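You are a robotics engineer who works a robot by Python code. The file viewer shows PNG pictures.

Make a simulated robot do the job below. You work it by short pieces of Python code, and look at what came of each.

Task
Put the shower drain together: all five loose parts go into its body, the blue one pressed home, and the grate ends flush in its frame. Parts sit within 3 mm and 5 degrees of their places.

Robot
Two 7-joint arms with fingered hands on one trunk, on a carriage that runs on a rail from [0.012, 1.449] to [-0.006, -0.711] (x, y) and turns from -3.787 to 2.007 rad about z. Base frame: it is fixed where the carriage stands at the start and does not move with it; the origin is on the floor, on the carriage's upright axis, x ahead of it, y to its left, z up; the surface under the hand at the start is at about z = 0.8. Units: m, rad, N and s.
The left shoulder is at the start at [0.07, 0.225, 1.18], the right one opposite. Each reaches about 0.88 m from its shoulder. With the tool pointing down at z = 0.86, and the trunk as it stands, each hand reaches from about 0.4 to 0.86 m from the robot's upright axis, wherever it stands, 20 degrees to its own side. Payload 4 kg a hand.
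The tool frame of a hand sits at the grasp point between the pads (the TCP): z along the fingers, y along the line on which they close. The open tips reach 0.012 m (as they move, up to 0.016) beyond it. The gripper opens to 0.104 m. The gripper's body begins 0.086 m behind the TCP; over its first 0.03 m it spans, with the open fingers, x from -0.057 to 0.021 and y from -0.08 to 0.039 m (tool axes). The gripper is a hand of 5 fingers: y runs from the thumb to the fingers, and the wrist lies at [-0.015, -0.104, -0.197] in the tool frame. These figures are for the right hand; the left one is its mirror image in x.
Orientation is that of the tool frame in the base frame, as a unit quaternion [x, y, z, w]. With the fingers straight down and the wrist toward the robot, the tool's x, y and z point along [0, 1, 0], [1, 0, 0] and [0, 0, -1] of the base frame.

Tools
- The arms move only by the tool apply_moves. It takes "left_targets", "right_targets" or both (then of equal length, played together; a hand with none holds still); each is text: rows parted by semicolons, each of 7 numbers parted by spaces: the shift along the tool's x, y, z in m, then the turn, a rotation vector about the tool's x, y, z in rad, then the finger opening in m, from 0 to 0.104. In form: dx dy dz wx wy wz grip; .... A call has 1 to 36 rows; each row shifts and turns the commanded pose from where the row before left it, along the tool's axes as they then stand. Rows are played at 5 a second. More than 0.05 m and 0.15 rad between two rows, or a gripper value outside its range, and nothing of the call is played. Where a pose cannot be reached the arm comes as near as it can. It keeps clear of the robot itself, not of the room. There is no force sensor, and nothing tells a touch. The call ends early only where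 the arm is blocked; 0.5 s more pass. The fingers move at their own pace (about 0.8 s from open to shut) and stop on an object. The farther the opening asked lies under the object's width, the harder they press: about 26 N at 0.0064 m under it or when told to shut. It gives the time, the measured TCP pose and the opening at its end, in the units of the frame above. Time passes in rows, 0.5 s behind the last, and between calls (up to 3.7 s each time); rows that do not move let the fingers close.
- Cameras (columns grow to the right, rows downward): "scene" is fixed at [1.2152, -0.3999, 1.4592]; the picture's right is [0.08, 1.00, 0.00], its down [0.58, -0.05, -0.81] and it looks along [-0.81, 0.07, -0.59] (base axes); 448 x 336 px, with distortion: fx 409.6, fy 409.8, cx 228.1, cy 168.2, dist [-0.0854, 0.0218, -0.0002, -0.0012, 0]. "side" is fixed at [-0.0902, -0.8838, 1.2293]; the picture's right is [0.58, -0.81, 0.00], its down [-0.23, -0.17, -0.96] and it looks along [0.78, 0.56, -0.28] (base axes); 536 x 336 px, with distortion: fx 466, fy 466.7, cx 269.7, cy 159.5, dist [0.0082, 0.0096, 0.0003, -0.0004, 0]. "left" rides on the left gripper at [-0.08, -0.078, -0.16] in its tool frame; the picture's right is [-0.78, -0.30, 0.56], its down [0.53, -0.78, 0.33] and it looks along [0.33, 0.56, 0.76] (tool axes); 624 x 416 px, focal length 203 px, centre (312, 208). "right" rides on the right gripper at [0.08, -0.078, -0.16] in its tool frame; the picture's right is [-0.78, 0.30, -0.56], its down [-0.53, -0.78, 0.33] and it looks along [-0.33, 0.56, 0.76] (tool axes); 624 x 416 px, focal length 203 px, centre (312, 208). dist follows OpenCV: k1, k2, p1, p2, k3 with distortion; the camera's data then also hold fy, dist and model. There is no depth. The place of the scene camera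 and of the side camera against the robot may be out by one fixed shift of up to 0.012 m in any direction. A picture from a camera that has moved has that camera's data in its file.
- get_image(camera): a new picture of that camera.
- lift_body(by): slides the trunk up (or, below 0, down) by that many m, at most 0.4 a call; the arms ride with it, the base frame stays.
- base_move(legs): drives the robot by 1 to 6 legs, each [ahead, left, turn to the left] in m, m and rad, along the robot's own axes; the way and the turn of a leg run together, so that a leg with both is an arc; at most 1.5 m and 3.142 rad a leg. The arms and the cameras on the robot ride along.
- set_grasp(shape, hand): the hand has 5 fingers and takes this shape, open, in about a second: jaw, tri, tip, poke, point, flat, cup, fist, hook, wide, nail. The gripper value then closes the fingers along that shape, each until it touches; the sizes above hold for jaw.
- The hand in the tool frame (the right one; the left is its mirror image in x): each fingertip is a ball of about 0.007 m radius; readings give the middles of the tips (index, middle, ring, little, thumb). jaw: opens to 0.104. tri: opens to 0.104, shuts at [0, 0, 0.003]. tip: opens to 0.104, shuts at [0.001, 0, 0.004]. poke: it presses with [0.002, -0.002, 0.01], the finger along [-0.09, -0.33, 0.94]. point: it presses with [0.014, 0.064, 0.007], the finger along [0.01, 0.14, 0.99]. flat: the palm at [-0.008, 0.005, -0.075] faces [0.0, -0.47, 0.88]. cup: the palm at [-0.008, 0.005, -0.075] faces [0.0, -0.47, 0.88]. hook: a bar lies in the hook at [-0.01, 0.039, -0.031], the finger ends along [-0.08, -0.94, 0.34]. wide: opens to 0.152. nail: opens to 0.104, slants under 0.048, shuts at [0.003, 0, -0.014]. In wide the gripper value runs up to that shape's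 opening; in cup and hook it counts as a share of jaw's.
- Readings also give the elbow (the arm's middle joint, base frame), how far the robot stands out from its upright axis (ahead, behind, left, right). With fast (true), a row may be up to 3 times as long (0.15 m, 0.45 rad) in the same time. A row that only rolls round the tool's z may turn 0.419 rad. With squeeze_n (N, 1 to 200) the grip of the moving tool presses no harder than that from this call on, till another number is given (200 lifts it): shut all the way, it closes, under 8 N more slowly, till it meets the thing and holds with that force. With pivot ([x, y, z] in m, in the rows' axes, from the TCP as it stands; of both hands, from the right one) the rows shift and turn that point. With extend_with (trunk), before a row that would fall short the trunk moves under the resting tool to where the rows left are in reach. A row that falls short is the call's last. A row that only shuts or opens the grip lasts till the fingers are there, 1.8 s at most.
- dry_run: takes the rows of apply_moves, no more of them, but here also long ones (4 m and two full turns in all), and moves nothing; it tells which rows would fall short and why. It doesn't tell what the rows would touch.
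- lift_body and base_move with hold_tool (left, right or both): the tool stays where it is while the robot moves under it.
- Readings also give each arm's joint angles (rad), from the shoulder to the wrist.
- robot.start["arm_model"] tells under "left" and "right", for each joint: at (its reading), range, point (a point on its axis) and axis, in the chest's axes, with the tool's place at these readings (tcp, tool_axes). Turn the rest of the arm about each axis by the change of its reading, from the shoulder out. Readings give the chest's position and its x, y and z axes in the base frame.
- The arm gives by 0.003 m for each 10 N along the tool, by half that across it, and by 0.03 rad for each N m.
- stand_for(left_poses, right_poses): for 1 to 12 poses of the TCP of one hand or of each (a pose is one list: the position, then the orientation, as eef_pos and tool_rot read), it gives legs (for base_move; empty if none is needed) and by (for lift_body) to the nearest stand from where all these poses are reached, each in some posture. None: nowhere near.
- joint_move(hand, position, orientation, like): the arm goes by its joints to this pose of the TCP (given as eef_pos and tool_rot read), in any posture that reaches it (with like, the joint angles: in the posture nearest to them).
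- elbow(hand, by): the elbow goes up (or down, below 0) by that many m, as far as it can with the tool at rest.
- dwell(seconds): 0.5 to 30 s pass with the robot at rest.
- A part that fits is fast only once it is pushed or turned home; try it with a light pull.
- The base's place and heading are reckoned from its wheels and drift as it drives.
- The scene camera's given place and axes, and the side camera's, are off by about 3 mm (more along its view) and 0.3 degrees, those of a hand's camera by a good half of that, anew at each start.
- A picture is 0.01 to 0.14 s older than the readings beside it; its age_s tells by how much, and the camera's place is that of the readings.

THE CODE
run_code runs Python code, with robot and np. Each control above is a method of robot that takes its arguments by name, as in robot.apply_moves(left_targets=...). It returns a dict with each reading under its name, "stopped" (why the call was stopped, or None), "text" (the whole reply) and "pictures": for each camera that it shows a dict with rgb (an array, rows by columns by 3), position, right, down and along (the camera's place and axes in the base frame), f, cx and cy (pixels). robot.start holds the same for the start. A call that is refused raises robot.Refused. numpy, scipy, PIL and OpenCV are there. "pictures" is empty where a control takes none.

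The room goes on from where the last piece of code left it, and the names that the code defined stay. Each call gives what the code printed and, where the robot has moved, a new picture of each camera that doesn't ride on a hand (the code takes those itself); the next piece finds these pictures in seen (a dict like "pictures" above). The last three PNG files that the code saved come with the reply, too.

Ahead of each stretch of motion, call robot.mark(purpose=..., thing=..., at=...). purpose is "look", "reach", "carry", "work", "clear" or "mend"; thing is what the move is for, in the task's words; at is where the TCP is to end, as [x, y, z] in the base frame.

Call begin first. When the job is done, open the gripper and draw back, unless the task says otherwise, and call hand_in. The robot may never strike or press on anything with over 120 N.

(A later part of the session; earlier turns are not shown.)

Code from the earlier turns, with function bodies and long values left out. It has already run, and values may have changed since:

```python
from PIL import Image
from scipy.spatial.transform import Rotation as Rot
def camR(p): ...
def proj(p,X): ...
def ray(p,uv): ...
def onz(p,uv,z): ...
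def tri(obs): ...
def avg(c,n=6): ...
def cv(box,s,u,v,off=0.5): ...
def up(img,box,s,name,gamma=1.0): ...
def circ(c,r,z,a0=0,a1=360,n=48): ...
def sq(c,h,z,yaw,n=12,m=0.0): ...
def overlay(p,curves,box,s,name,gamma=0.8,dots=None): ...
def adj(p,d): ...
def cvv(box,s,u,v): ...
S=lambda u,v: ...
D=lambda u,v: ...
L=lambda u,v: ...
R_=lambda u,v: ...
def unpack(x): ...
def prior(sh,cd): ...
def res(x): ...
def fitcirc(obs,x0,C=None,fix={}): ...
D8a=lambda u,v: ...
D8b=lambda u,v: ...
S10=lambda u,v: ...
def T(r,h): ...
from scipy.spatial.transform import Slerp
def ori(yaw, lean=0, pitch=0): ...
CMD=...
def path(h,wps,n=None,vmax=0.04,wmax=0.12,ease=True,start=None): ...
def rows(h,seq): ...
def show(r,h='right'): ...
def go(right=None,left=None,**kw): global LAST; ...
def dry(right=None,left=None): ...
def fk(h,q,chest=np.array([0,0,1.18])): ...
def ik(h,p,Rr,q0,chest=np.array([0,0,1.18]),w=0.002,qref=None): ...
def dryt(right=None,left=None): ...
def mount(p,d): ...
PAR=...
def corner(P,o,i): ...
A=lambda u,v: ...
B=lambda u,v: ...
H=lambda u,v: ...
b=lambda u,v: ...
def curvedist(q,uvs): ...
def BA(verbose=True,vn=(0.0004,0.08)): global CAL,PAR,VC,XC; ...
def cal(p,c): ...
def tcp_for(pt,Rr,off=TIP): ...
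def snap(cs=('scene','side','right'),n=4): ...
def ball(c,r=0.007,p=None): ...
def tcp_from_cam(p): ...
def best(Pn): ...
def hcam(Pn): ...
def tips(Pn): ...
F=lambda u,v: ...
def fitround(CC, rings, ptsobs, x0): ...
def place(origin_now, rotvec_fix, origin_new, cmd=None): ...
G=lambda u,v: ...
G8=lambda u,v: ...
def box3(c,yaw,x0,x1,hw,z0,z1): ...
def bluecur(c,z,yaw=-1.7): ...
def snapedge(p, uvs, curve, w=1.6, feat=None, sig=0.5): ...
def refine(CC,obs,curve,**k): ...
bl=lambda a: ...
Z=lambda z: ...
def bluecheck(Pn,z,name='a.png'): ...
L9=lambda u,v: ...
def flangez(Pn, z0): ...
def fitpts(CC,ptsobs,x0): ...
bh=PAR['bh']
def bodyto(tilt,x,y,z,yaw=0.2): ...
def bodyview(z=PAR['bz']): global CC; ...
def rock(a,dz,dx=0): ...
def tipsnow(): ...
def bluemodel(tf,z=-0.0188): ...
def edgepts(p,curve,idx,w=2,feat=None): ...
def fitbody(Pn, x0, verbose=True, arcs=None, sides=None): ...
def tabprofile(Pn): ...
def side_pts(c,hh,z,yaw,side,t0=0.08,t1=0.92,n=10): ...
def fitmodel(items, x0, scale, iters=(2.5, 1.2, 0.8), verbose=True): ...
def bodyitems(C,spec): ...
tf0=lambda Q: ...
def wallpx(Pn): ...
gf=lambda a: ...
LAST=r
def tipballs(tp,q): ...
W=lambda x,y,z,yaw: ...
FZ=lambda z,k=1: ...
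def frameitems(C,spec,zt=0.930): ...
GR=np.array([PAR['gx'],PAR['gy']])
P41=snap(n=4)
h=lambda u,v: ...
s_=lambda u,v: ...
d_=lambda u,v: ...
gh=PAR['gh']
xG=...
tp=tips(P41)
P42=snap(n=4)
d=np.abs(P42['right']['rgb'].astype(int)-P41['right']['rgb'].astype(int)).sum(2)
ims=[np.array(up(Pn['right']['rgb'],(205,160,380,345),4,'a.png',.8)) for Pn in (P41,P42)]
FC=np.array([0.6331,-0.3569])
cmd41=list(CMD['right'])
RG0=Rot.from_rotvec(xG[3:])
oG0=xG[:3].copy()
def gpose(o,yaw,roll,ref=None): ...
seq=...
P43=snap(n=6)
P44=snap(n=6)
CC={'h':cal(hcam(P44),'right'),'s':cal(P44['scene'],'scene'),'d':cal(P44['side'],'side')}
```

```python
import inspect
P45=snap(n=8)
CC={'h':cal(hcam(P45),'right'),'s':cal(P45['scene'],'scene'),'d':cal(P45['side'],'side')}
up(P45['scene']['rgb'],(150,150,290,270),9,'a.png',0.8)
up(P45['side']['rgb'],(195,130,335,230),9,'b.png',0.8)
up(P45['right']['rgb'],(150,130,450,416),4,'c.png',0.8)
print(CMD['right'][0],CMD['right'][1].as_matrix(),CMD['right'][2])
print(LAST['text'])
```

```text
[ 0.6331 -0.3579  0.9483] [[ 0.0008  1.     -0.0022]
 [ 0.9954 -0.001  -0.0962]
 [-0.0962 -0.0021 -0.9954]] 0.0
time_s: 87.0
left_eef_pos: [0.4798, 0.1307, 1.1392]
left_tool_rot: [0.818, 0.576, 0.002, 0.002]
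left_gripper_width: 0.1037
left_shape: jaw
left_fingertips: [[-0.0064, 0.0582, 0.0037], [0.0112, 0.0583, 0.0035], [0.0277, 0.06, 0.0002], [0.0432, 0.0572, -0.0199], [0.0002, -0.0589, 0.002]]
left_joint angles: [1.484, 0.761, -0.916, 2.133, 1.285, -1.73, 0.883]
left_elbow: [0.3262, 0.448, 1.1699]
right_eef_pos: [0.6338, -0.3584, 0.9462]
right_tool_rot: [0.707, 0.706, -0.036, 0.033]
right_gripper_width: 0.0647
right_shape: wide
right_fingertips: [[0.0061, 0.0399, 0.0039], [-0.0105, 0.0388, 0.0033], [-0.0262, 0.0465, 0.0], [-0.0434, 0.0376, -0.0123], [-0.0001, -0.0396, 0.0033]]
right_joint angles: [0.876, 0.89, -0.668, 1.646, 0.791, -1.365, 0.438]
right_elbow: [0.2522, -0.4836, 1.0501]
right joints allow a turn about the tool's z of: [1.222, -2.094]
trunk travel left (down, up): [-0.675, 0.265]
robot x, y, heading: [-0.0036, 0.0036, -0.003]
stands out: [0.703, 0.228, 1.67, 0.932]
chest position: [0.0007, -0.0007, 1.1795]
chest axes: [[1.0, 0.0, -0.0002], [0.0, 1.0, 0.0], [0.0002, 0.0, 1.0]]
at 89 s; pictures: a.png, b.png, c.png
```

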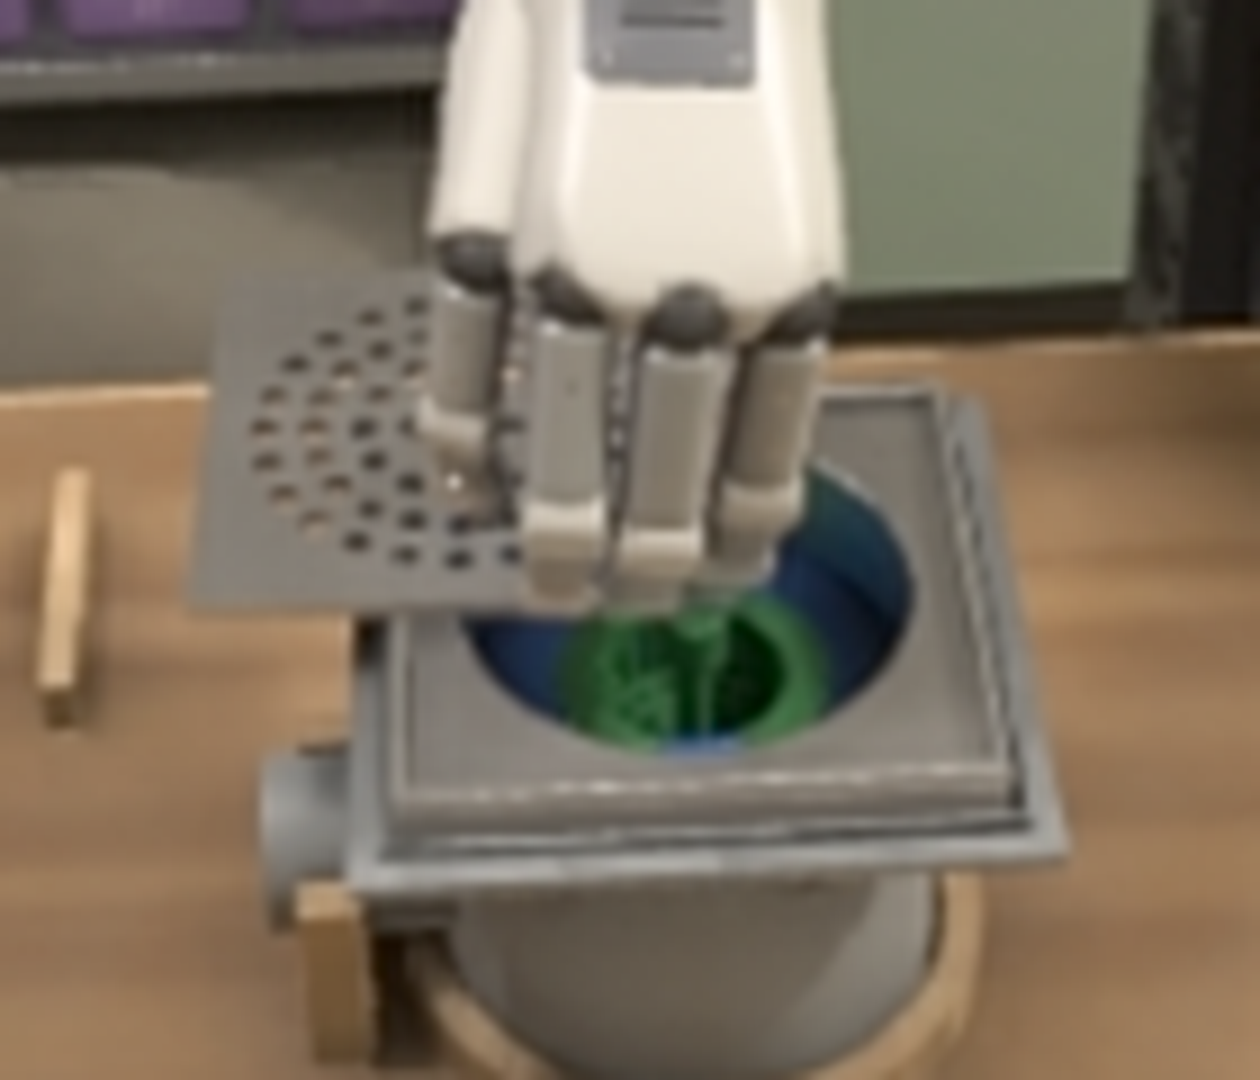

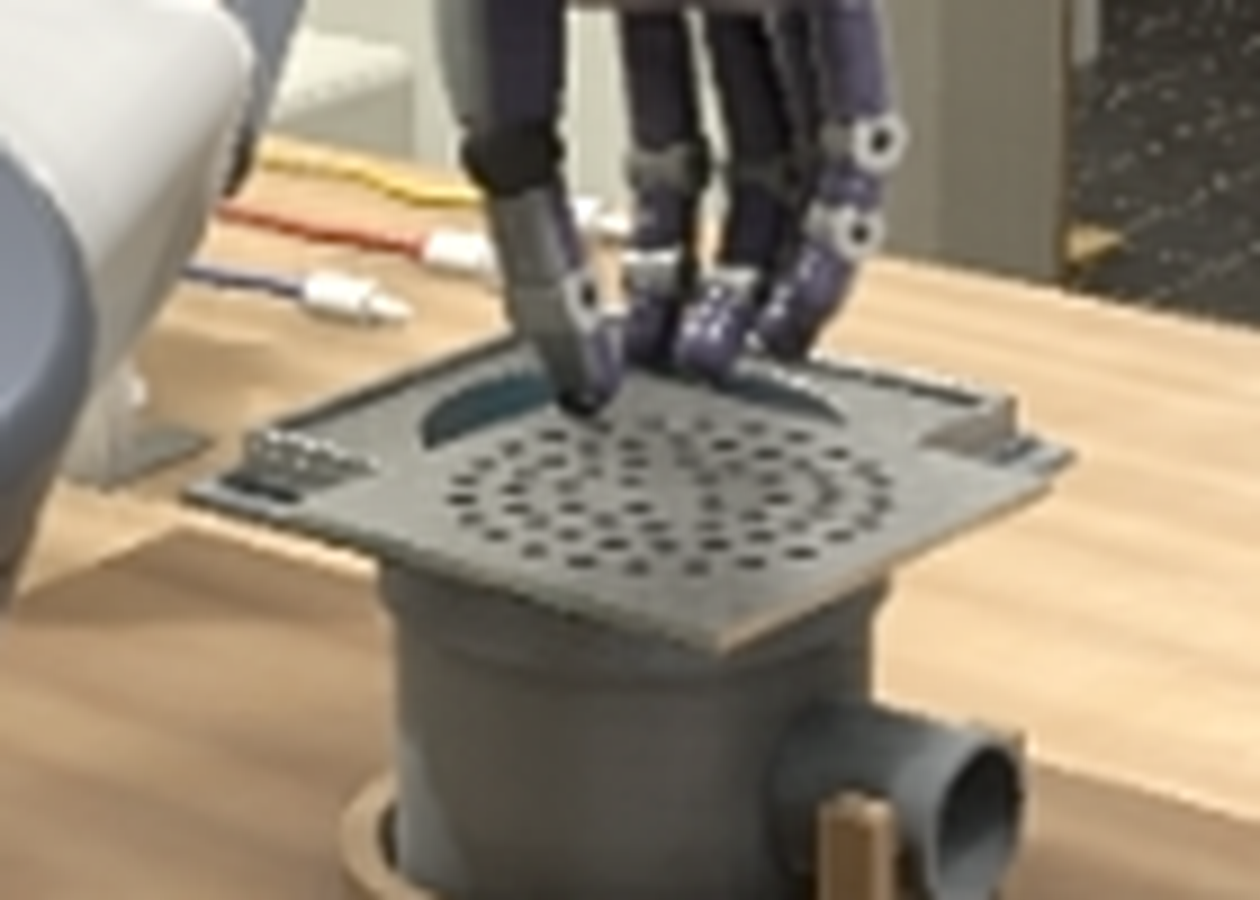

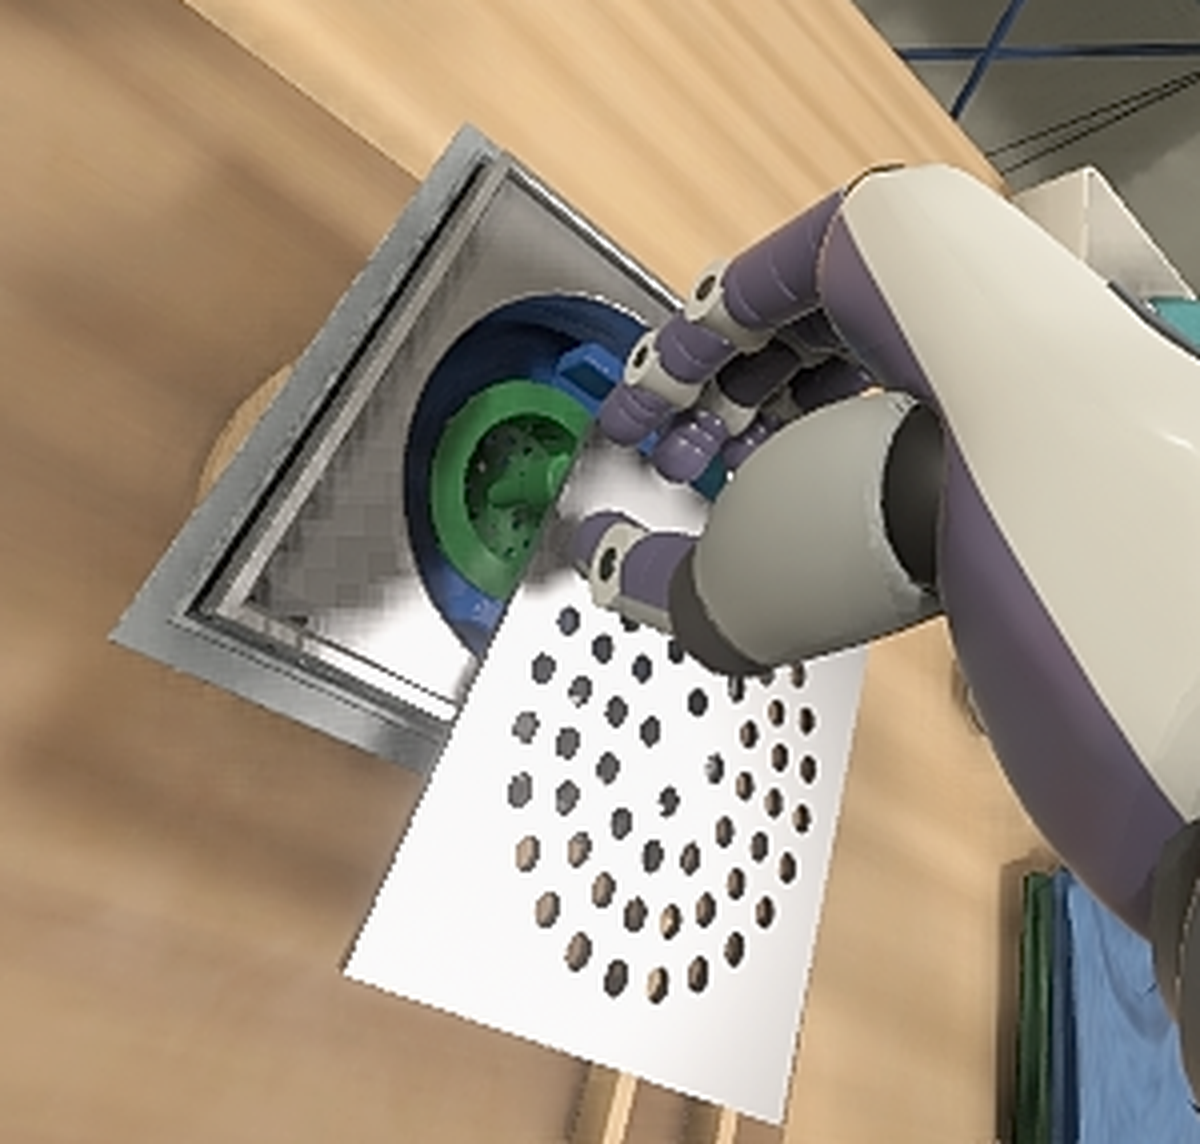

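```python
H=lambda u,v:('h',cvv((150,130),4,u,v));S=lambda u,v:('s',cvv((150,150),9,u,v));D=lambda u,v:('d',cvv((195,130),9,u,v))
obs=[((-gh,gh,0),[H(344,972),D(283,503)]),((-gh,-gh,0),[H(783,1124),S(226,272),D(722,640)]),((gh,-gh,0),[S(188,601),D(1052,479)])]
xg,tfg=fitpts(CC,obs,np.array([0.58,-0.41,0.933,0,0,-0.05]))
obs=[((bh,bh,0),[H(467,123),S(1069,848)]),((-bh,bh,0),[H(108,638),D(182,494),S(980,395)]),((bh,-bh,0),[S(349,885),D(1078,450)])]
xb,tfb=fitpts(CC,obs,np.array([0.633,-0.357,0.918,0,0,-0.02]))
G=tfg(sq((0,0),gh,0,0));B=tfb(sq((0,0),bh,0,0));F=tfb(sq((0,0),0.0619,0.012,0))
overlay(CC['s'],[G,B,F],(150,150,290,270),9,'a.png')
overlay(CC['d'],[G,B,F],(195,130,335,230),9,'b.png')
overlay(CC['h'],[G,B,F],(150,130,450,416),4,'c.png')
print(tfg([[gh,gh,0],[-gh,gh,0],[-gh,-gh,0],[gh,-gh,0]]))
print(tipsnow())
```

```text
origin [ 0.5849 -0.4034  0.9357] rot deg [ 0.0821 -0.4989 -3.0204] rms 0.37
origin [ 0.6325 -0.3573  0.917 ] rot deg [ 0.2799 -0.4375 -1.5703] rms 0.5
[[ 0.6456 -0.3488  0.9363]
 [ 0.5303 -0.3428  0.9353]
 [ 0.5242 -0.458   0.9351]
 [ 0.6395 -0.4641  0.9361]]
[[ 0.644 -0.352  0.943]
 [ 0.642 -0.369  0.945]
 [ 0.651 -0.385  0.95 ]
 [ 0.64  -0.399  0.964]
 [ 0.616 -0.358  0.945]]
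at 89 s; pictures: scene, side, a.png, b.png, c.png
```

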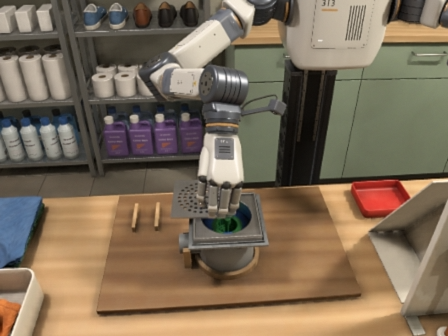

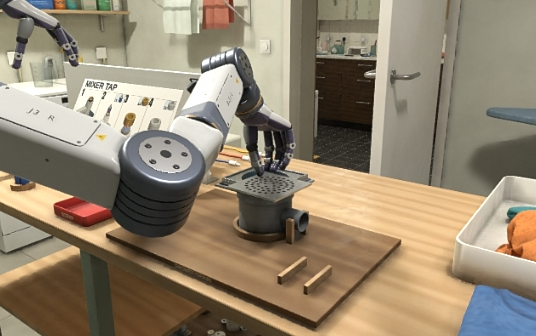

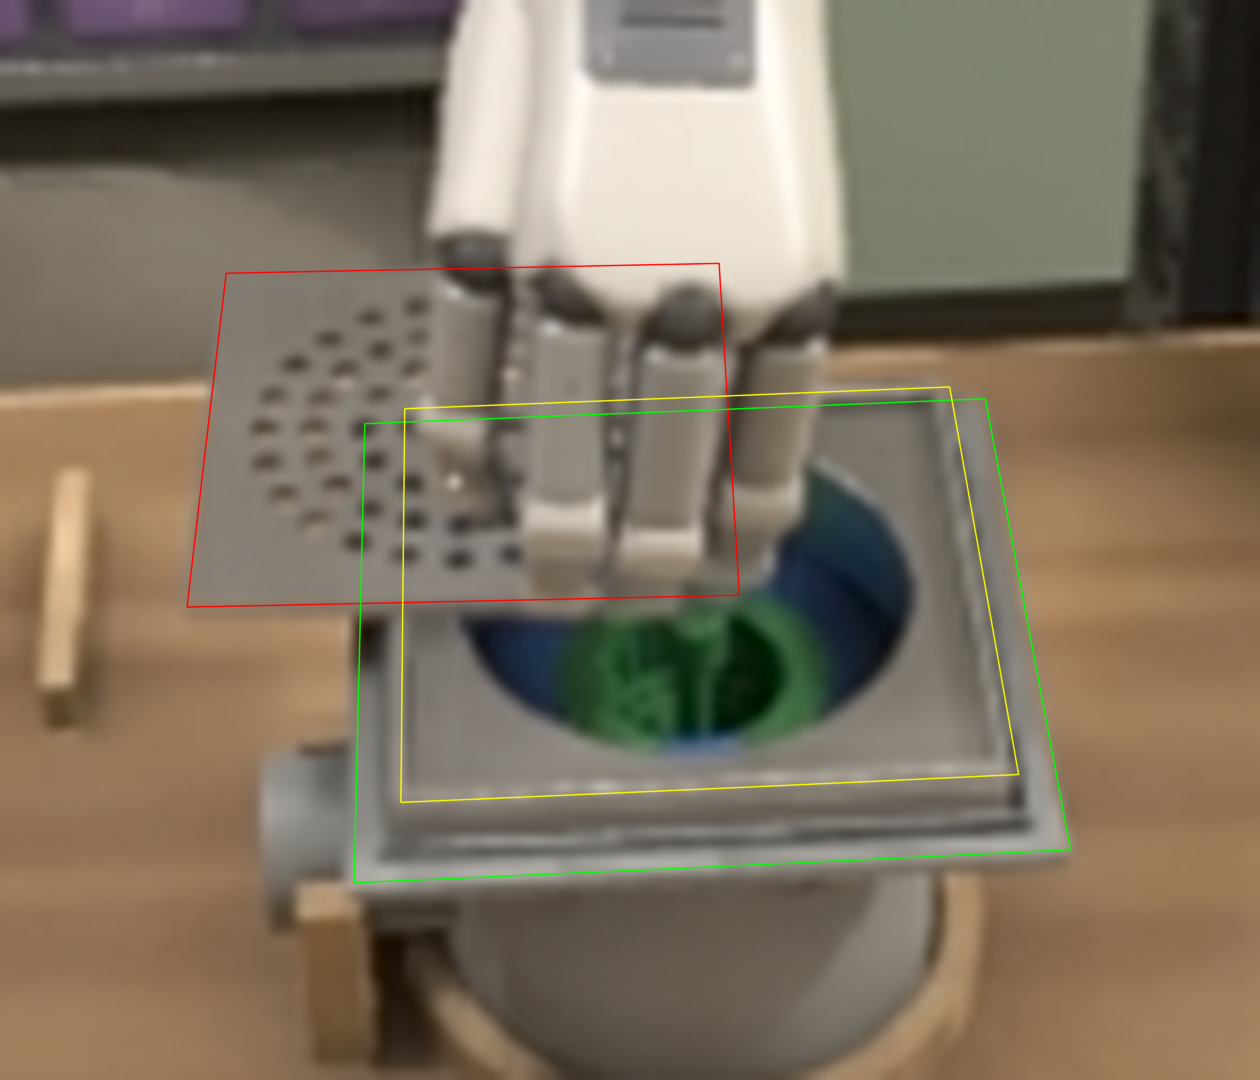

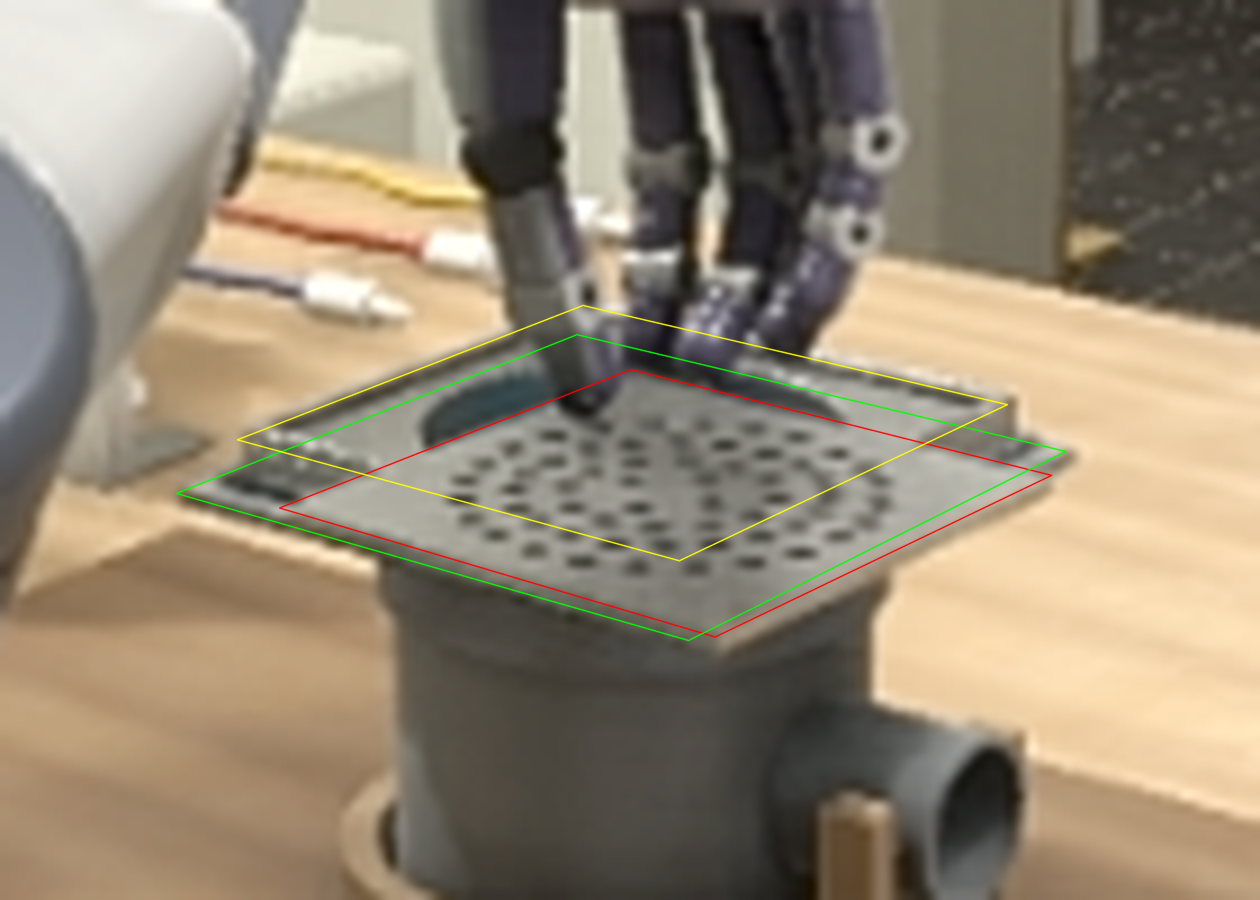

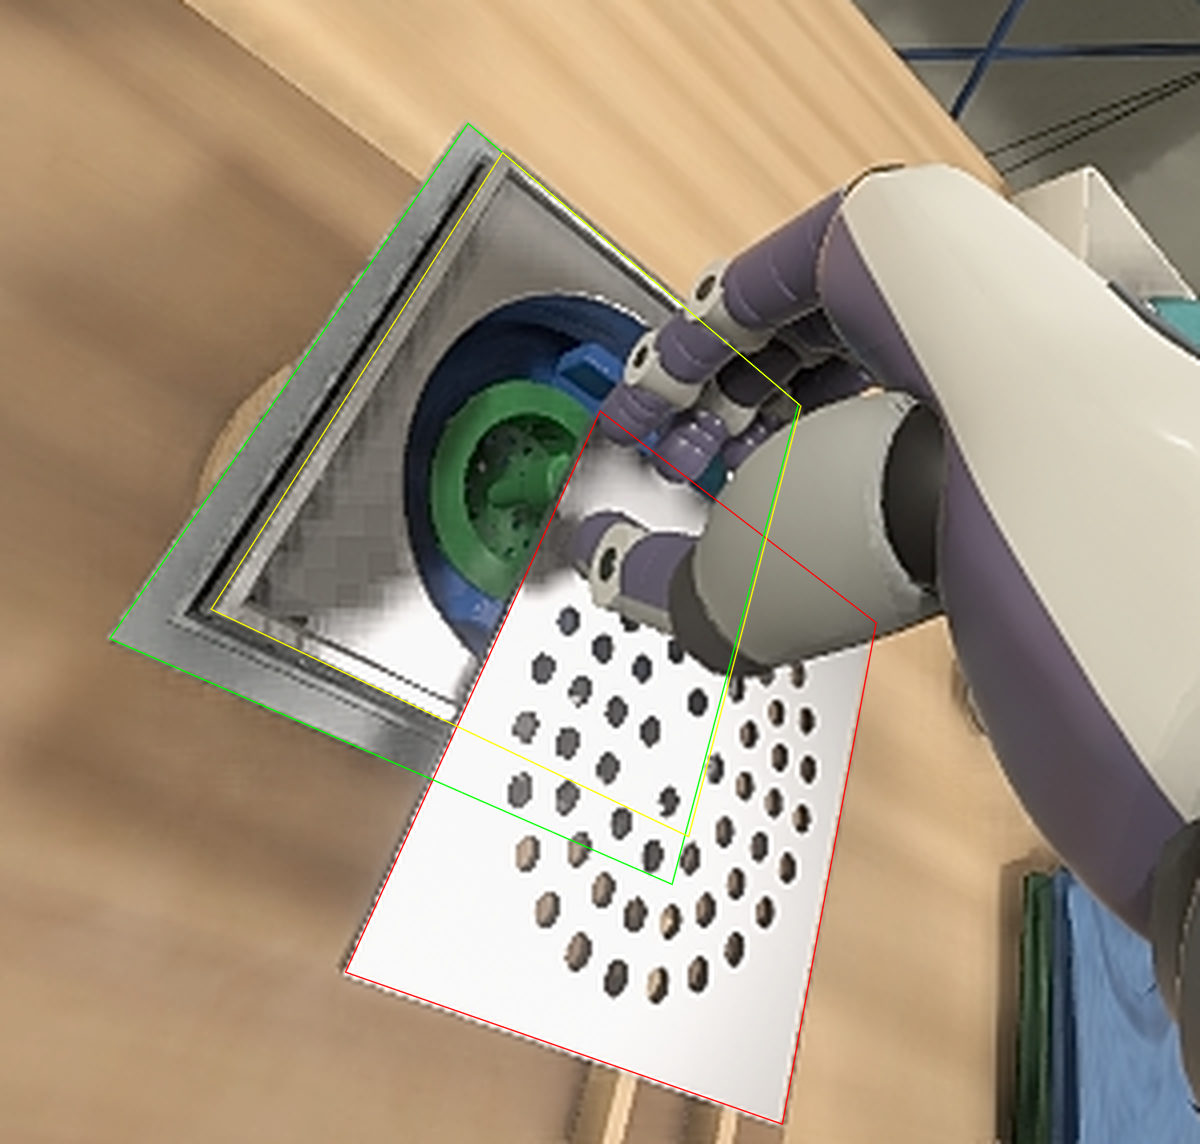

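```python
GC=np.array([0.585,-0.4034]);GY=np.radians(-3.0)
def rz(a):return np.array([[np.cos(a),-np.sin(a)],[np.sin(a),np.cos(a)]])
def vpose(gc,gy,zb,c,tt,ti,lean=3):
    # hand pose: thumb ball c off the near edge, index ball c off the right edge, symmetric about the diagonal
    R1=ori(0,lean);d=R1.apply(ti-tt);L=np.hypot(*d[:2])
    pit=0
    yaw=np.degrees(gy)-45-np.degrees(np.arctan2(d[1],d[0]))
    best_=None
    for pit in np.arange(-3,3.01,0.1):
        Rr=ori(yaw,lean,pit);e=abs(Rr.apply(ti-tt)[2])
        if best_ is None or e<best_[0]:best_=(e,pit,Rr)
    Rr=best_[2]
    a=L/np.sqrt(2)
    th=gc+rz(gy)@np.array([-gh-c,-gh-c+a])
    return np.r_[th,zb]-Rr.apply(tt),Rr,yaw,best_[1]
tt=np.array([0,-0.0457,0.0033]);ti=np.array([0.006,0.0457,0.0039])
p1,R1,yw,pit=vpose(GC,GY,0.934,0.017,tt,ti);print(p1,yw,pit)
p0,R0_,g0=CMD['right']
wps=[(p0+[-0.002,-0.002,0.018],R0_,0.0),(p0*0.5+p1*0.5+[0,0,0.035],Slerp([0,1],Rot.concatenate([R0_,R1]))(0.55),0.077),(p1+[0,0,0.022],R1,0.077),(p1,R1,0.077)]
seq=path('right',wps,vmax=0.025,wmax=0.11)
for s_ in seq:print(s_[0],round(s_[2],3))
p2,R2,_,_=vpose(np.array([0.6325,-0.3573]),np.radians(-1.5),0.9378,0.005,tt,ti)
print(dryt(right=seq+[(p2,R2,0.077)])['text'])
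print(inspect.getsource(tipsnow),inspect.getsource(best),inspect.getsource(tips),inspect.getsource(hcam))
```

```text
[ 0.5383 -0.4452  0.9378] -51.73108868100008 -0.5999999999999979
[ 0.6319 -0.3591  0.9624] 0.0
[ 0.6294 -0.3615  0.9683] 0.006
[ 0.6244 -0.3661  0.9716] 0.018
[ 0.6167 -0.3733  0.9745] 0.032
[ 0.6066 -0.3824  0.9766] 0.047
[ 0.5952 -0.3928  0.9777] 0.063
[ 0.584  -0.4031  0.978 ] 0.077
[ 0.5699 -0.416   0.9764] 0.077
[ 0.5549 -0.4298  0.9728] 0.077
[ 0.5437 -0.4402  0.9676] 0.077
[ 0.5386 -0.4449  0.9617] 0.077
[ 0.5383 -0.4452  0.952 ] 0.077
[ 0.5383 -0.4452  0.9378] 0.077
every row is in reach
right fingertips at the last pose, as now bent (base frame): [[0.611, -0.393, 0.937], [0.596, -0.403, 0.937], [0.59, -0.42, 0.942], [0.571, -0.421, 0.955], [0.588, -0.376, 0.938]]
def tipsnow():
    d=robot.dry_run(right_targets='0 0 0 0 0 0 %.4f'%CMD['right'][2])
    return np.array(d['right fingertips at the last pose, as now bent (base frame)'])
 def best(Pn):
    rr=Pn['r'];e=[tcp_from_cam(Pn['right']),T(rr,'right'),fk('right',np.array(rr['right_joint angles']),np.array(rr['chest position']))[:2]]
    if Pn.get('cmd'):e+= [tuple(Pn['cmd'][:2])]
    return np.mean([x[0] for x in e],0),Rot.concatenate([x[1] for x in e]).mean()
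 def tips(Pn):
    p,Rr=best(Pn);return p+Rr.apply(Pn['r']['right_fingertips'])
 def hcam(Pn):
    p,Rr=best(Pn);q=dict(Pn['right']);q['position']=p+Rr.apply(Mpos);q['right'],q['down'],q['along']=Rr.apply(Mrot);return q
at 89 s; pictures: scene, side
```

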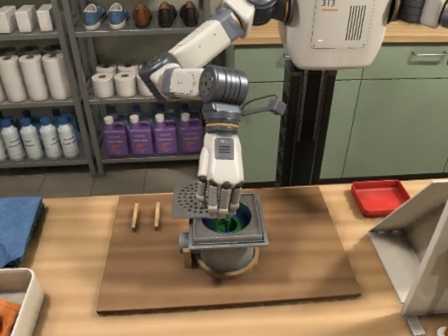

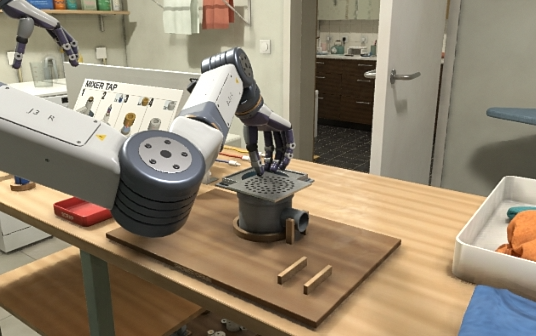

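```python
robot.mark(purpose='mend',thing='grate',at=[float(v) for v in p1])
r=go(right=seq)
P46=snap(n=6)
CC={'h':cal(hcam(P46),'right'),'s':cal(P46['scene'],'scene'),'d':cal(P46['side'],'side')}
print(r['right_fingertips'],r['right_joint angles']);print(tipsnow());print(tips(P46))
G=tfg(sq((0,0),gh,0,0));tp=tipsnow()
overlay(CC['s'],[G,B,F]+tipballs(tp,CC['s']),(130,150,290,270),8,'a.png')
overlay(CC['d'],[G,B,F]+tipballs(tp,CC['d']),(195,130,335,230),9,'b.png')
overlay(CC['h'],[G,B,F]+tipballs(tp,CC['h']),(100,60,450,380),4,'c.png')
```

```text
t 91.9 stopped None right [ 0.5389 -0.4451  0.936 ] meas-cmd mm [ 0.6  0.1 -1.8] rot deg [ 0.1  -0.09  0.25] grip 0.0806
 tips [[0.0066, 0.0449, 0.0041], [-0.0106, 0.046, 0.0042], [-0.0268, 0.0464, -0.0001], [-0.0435, 0.0472, -0.0141], [0.0007, -0.047, 0.0029]] elbow [0.1944, -0.5158, 1.0515] chest [0.0004, -0.0001, 1.1802] q [0.686, 1.051, -0.576, 1.869, 0.56, -1.761, 1.283]
[[0.0066, 0.0449, 0.0041], [-0.0106, 0.046, 0.0042], [-0.0268, 0.0464, -0.0001], [-0.0435, 0.0472, -0.0141], [0.0007, -0.047, 0.0029]] [0.686, 1.051, -0.576, 1.869, 0.56, -1.761, 1.283]
[[ 0.571 -0.477  0.933]
 [ 0.558 -0.488  0.934]
 [ 0.546 -0.498  0.939]
 [ 0.534 -0.508  0.954]
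 [ 0.509 -0.408  0.933]]
[[ 0.5719 -0.4771  0.9327]
 [ 0.5591 -0.4886  0.9335]
 [ 0.5468 -0.4988  0.9386]
 [ 0.5347 -0.5092  0.9535]
 [ 0.5101 -0.4088  0.9331]]
at 92 s; pictures: scene, side, a.png, b.png, c.png
```

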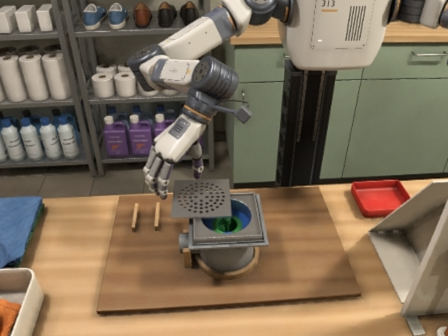

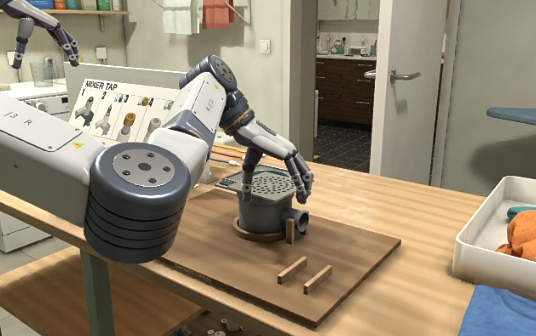

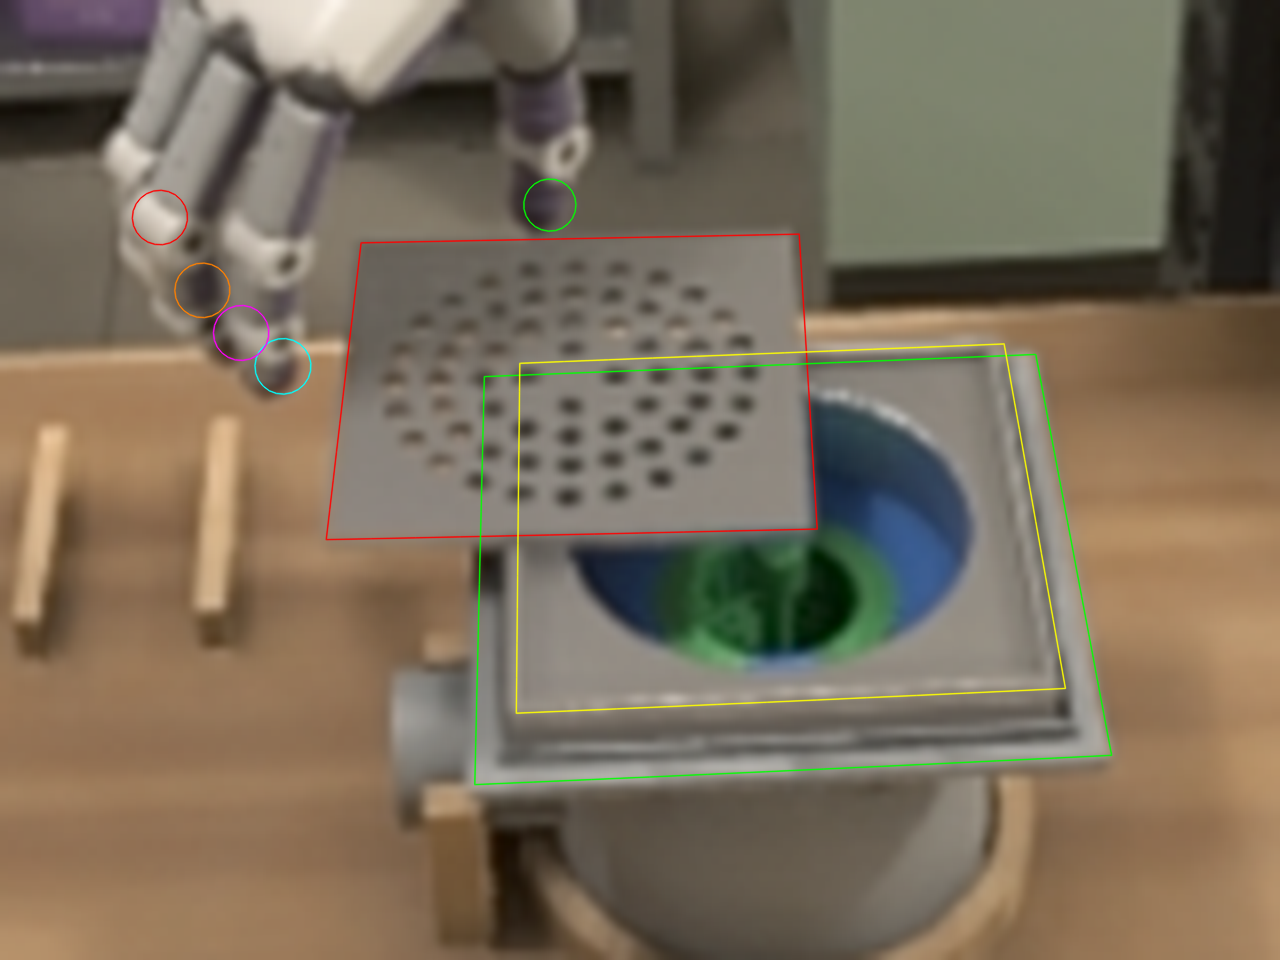

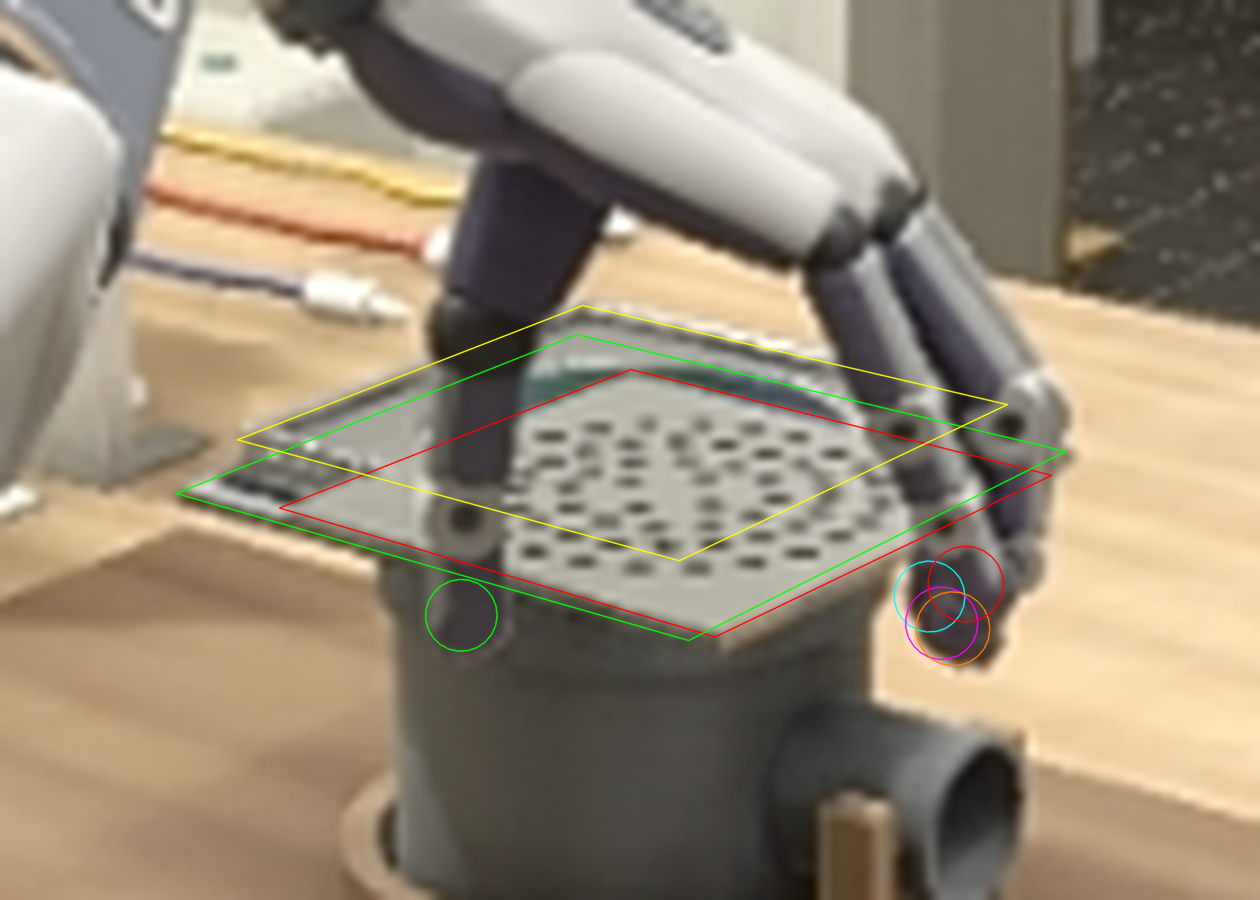

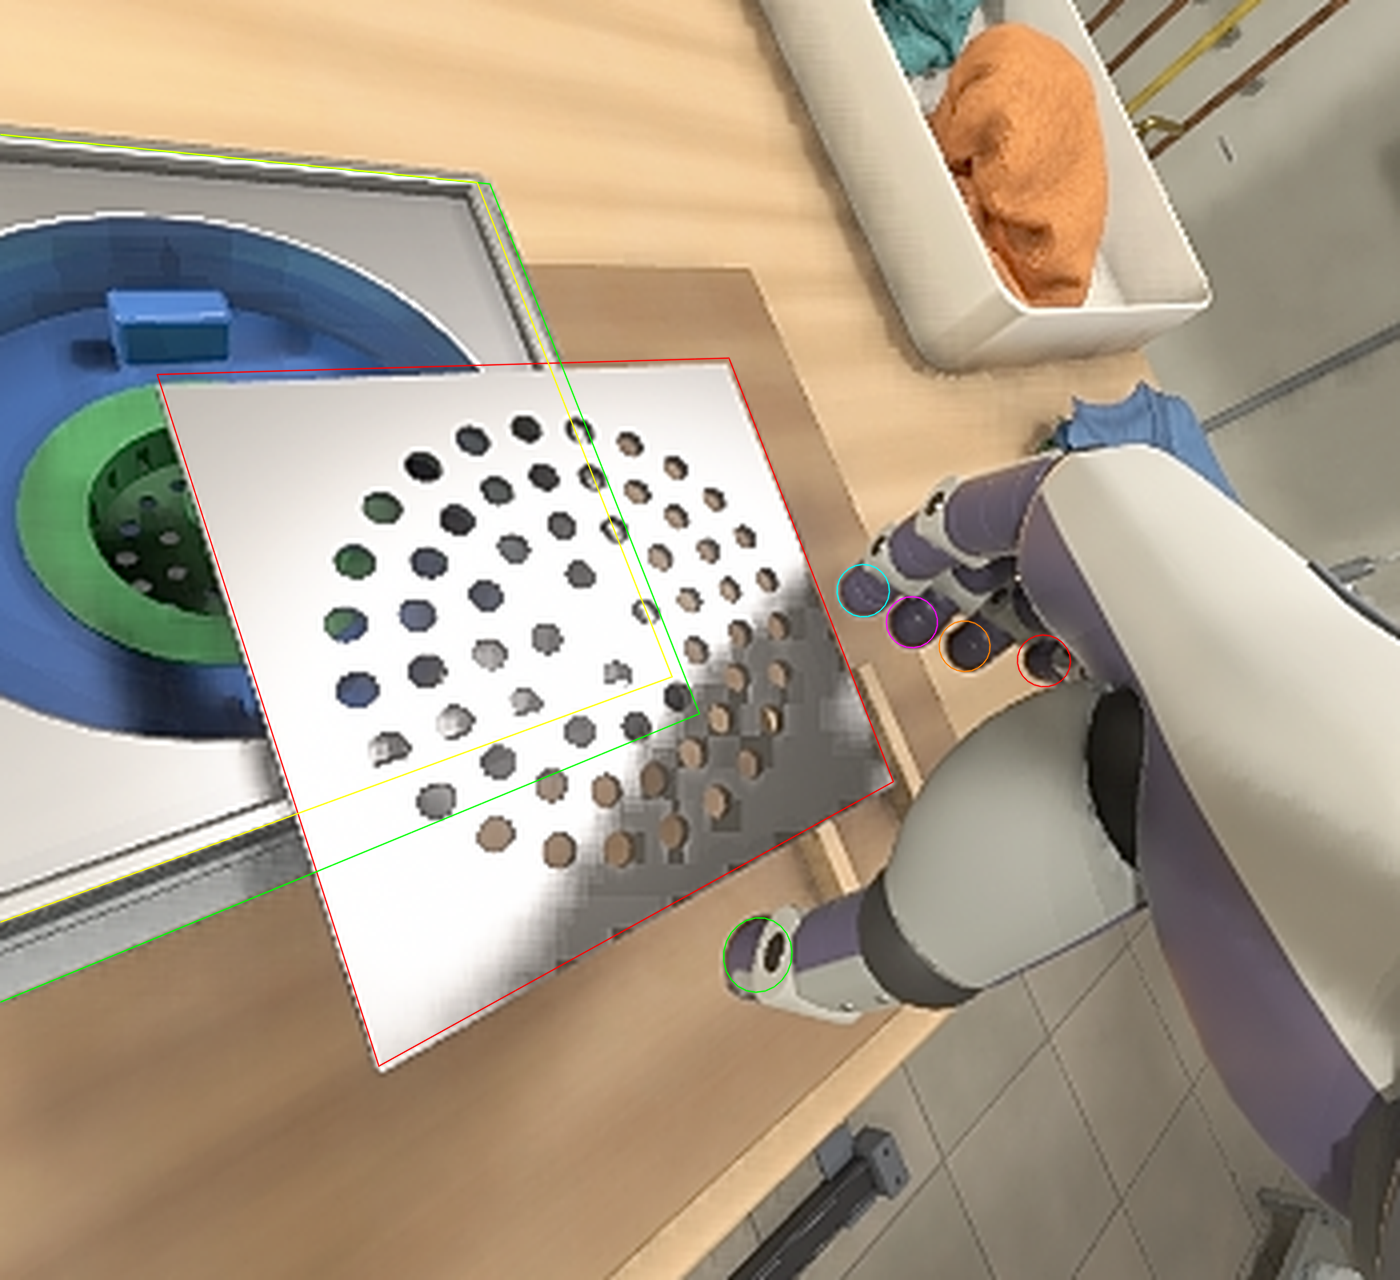

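```python
H=lambda u,v:('h',cvv((100,60),4,u,v));S=lambda u,v:('s',cvv((130,150),8,u,v));D=lambda u,v:('d',cvv((195,130),9,u,v))
obs=[((gh,gh,0),[H(158,382),S(819,531)]),((-gh,gh,0),[H(380,1071),S(799,235)]),((-gh,-gh,0),[H(893,783),S(360,242),D(722,640)]),((gh,-gh,0),[H(730,364),S(326,539)])]
xg,tfg=fitpts(CC,obs,np.array([0.58,-0.41,0.933,0,0,-0.05]))
obsh=[(q,[o for o in ob if o[0]=='h']) for q,ob in obs]
fitpts(CC,obsh,np.array([0.58,-0.41,0.933,0,0,-0.05]))
up(P46['right']['rgb'],(0,60,260,380),4,'c.png',0.8)
```

```text
origin [ 0.5842 -0.4034  0.935 ] rot deg [-0.1125 -0.3824 -2.9455] rms 0.3
origin [ 0.5841 -0.4034  0.935 ] rot deg [ 0.0309 -0.3274 -2.9896] rms 0.27
at 92 s; pictures: c.png
```

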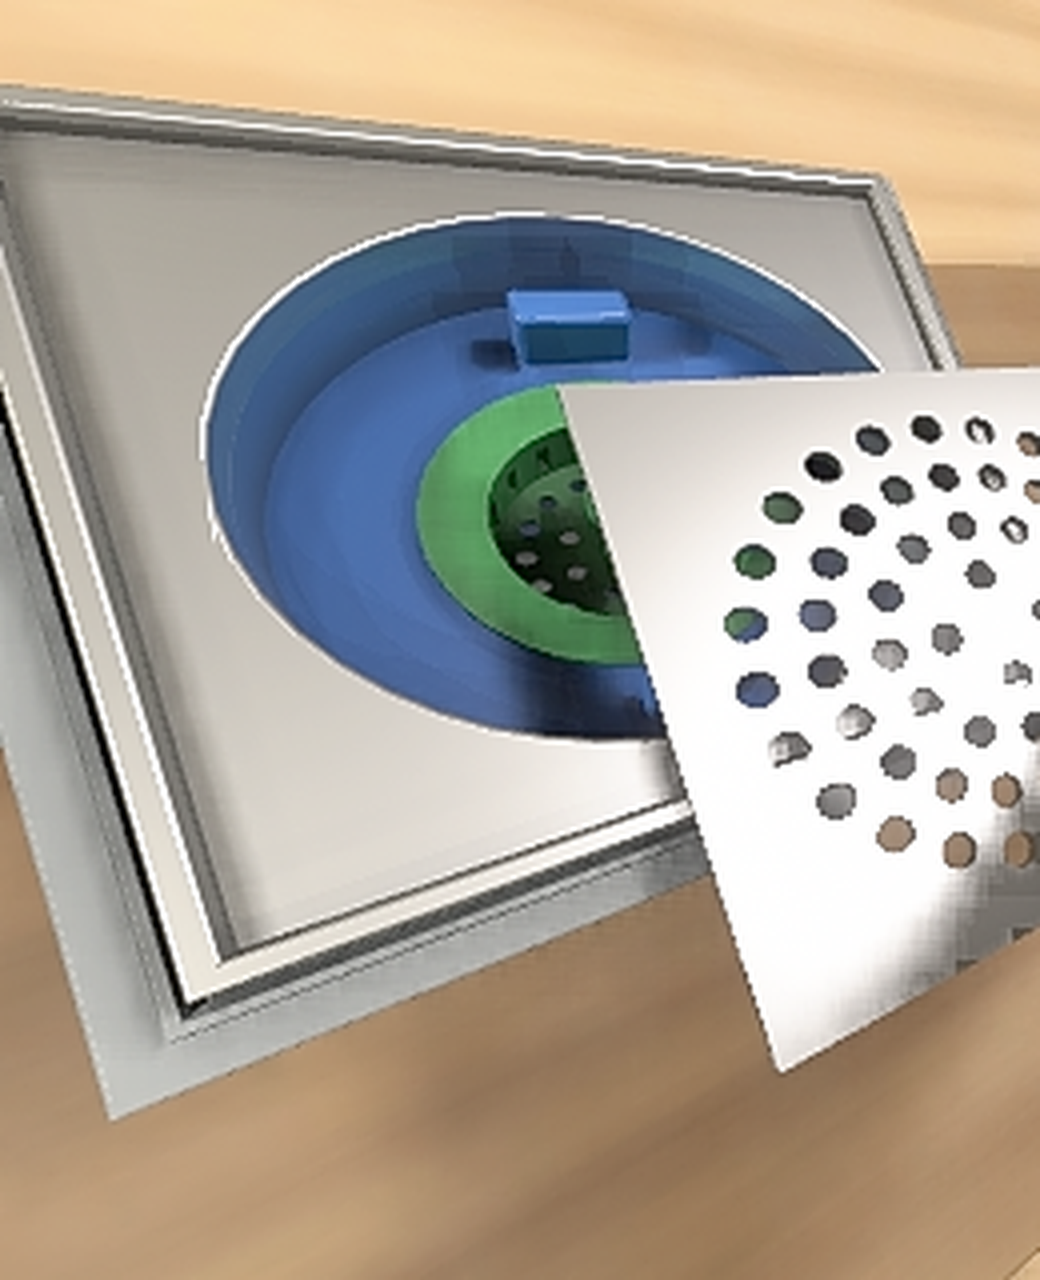

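```python
CC['h0']=cal(hcam(P45),'right')
up(P45['right']['rgb'],(185,262,235,302),24,'a.png',0.8)
up(P45['right']['rgb'],(252,152,302,192),24,'b.png',0.8)
up(P46['right']['rgb'],(25,280,85,330),20,'c.png',0.8)
```

```text
at 92 s; pictures: a.png, b.png, c.png
```

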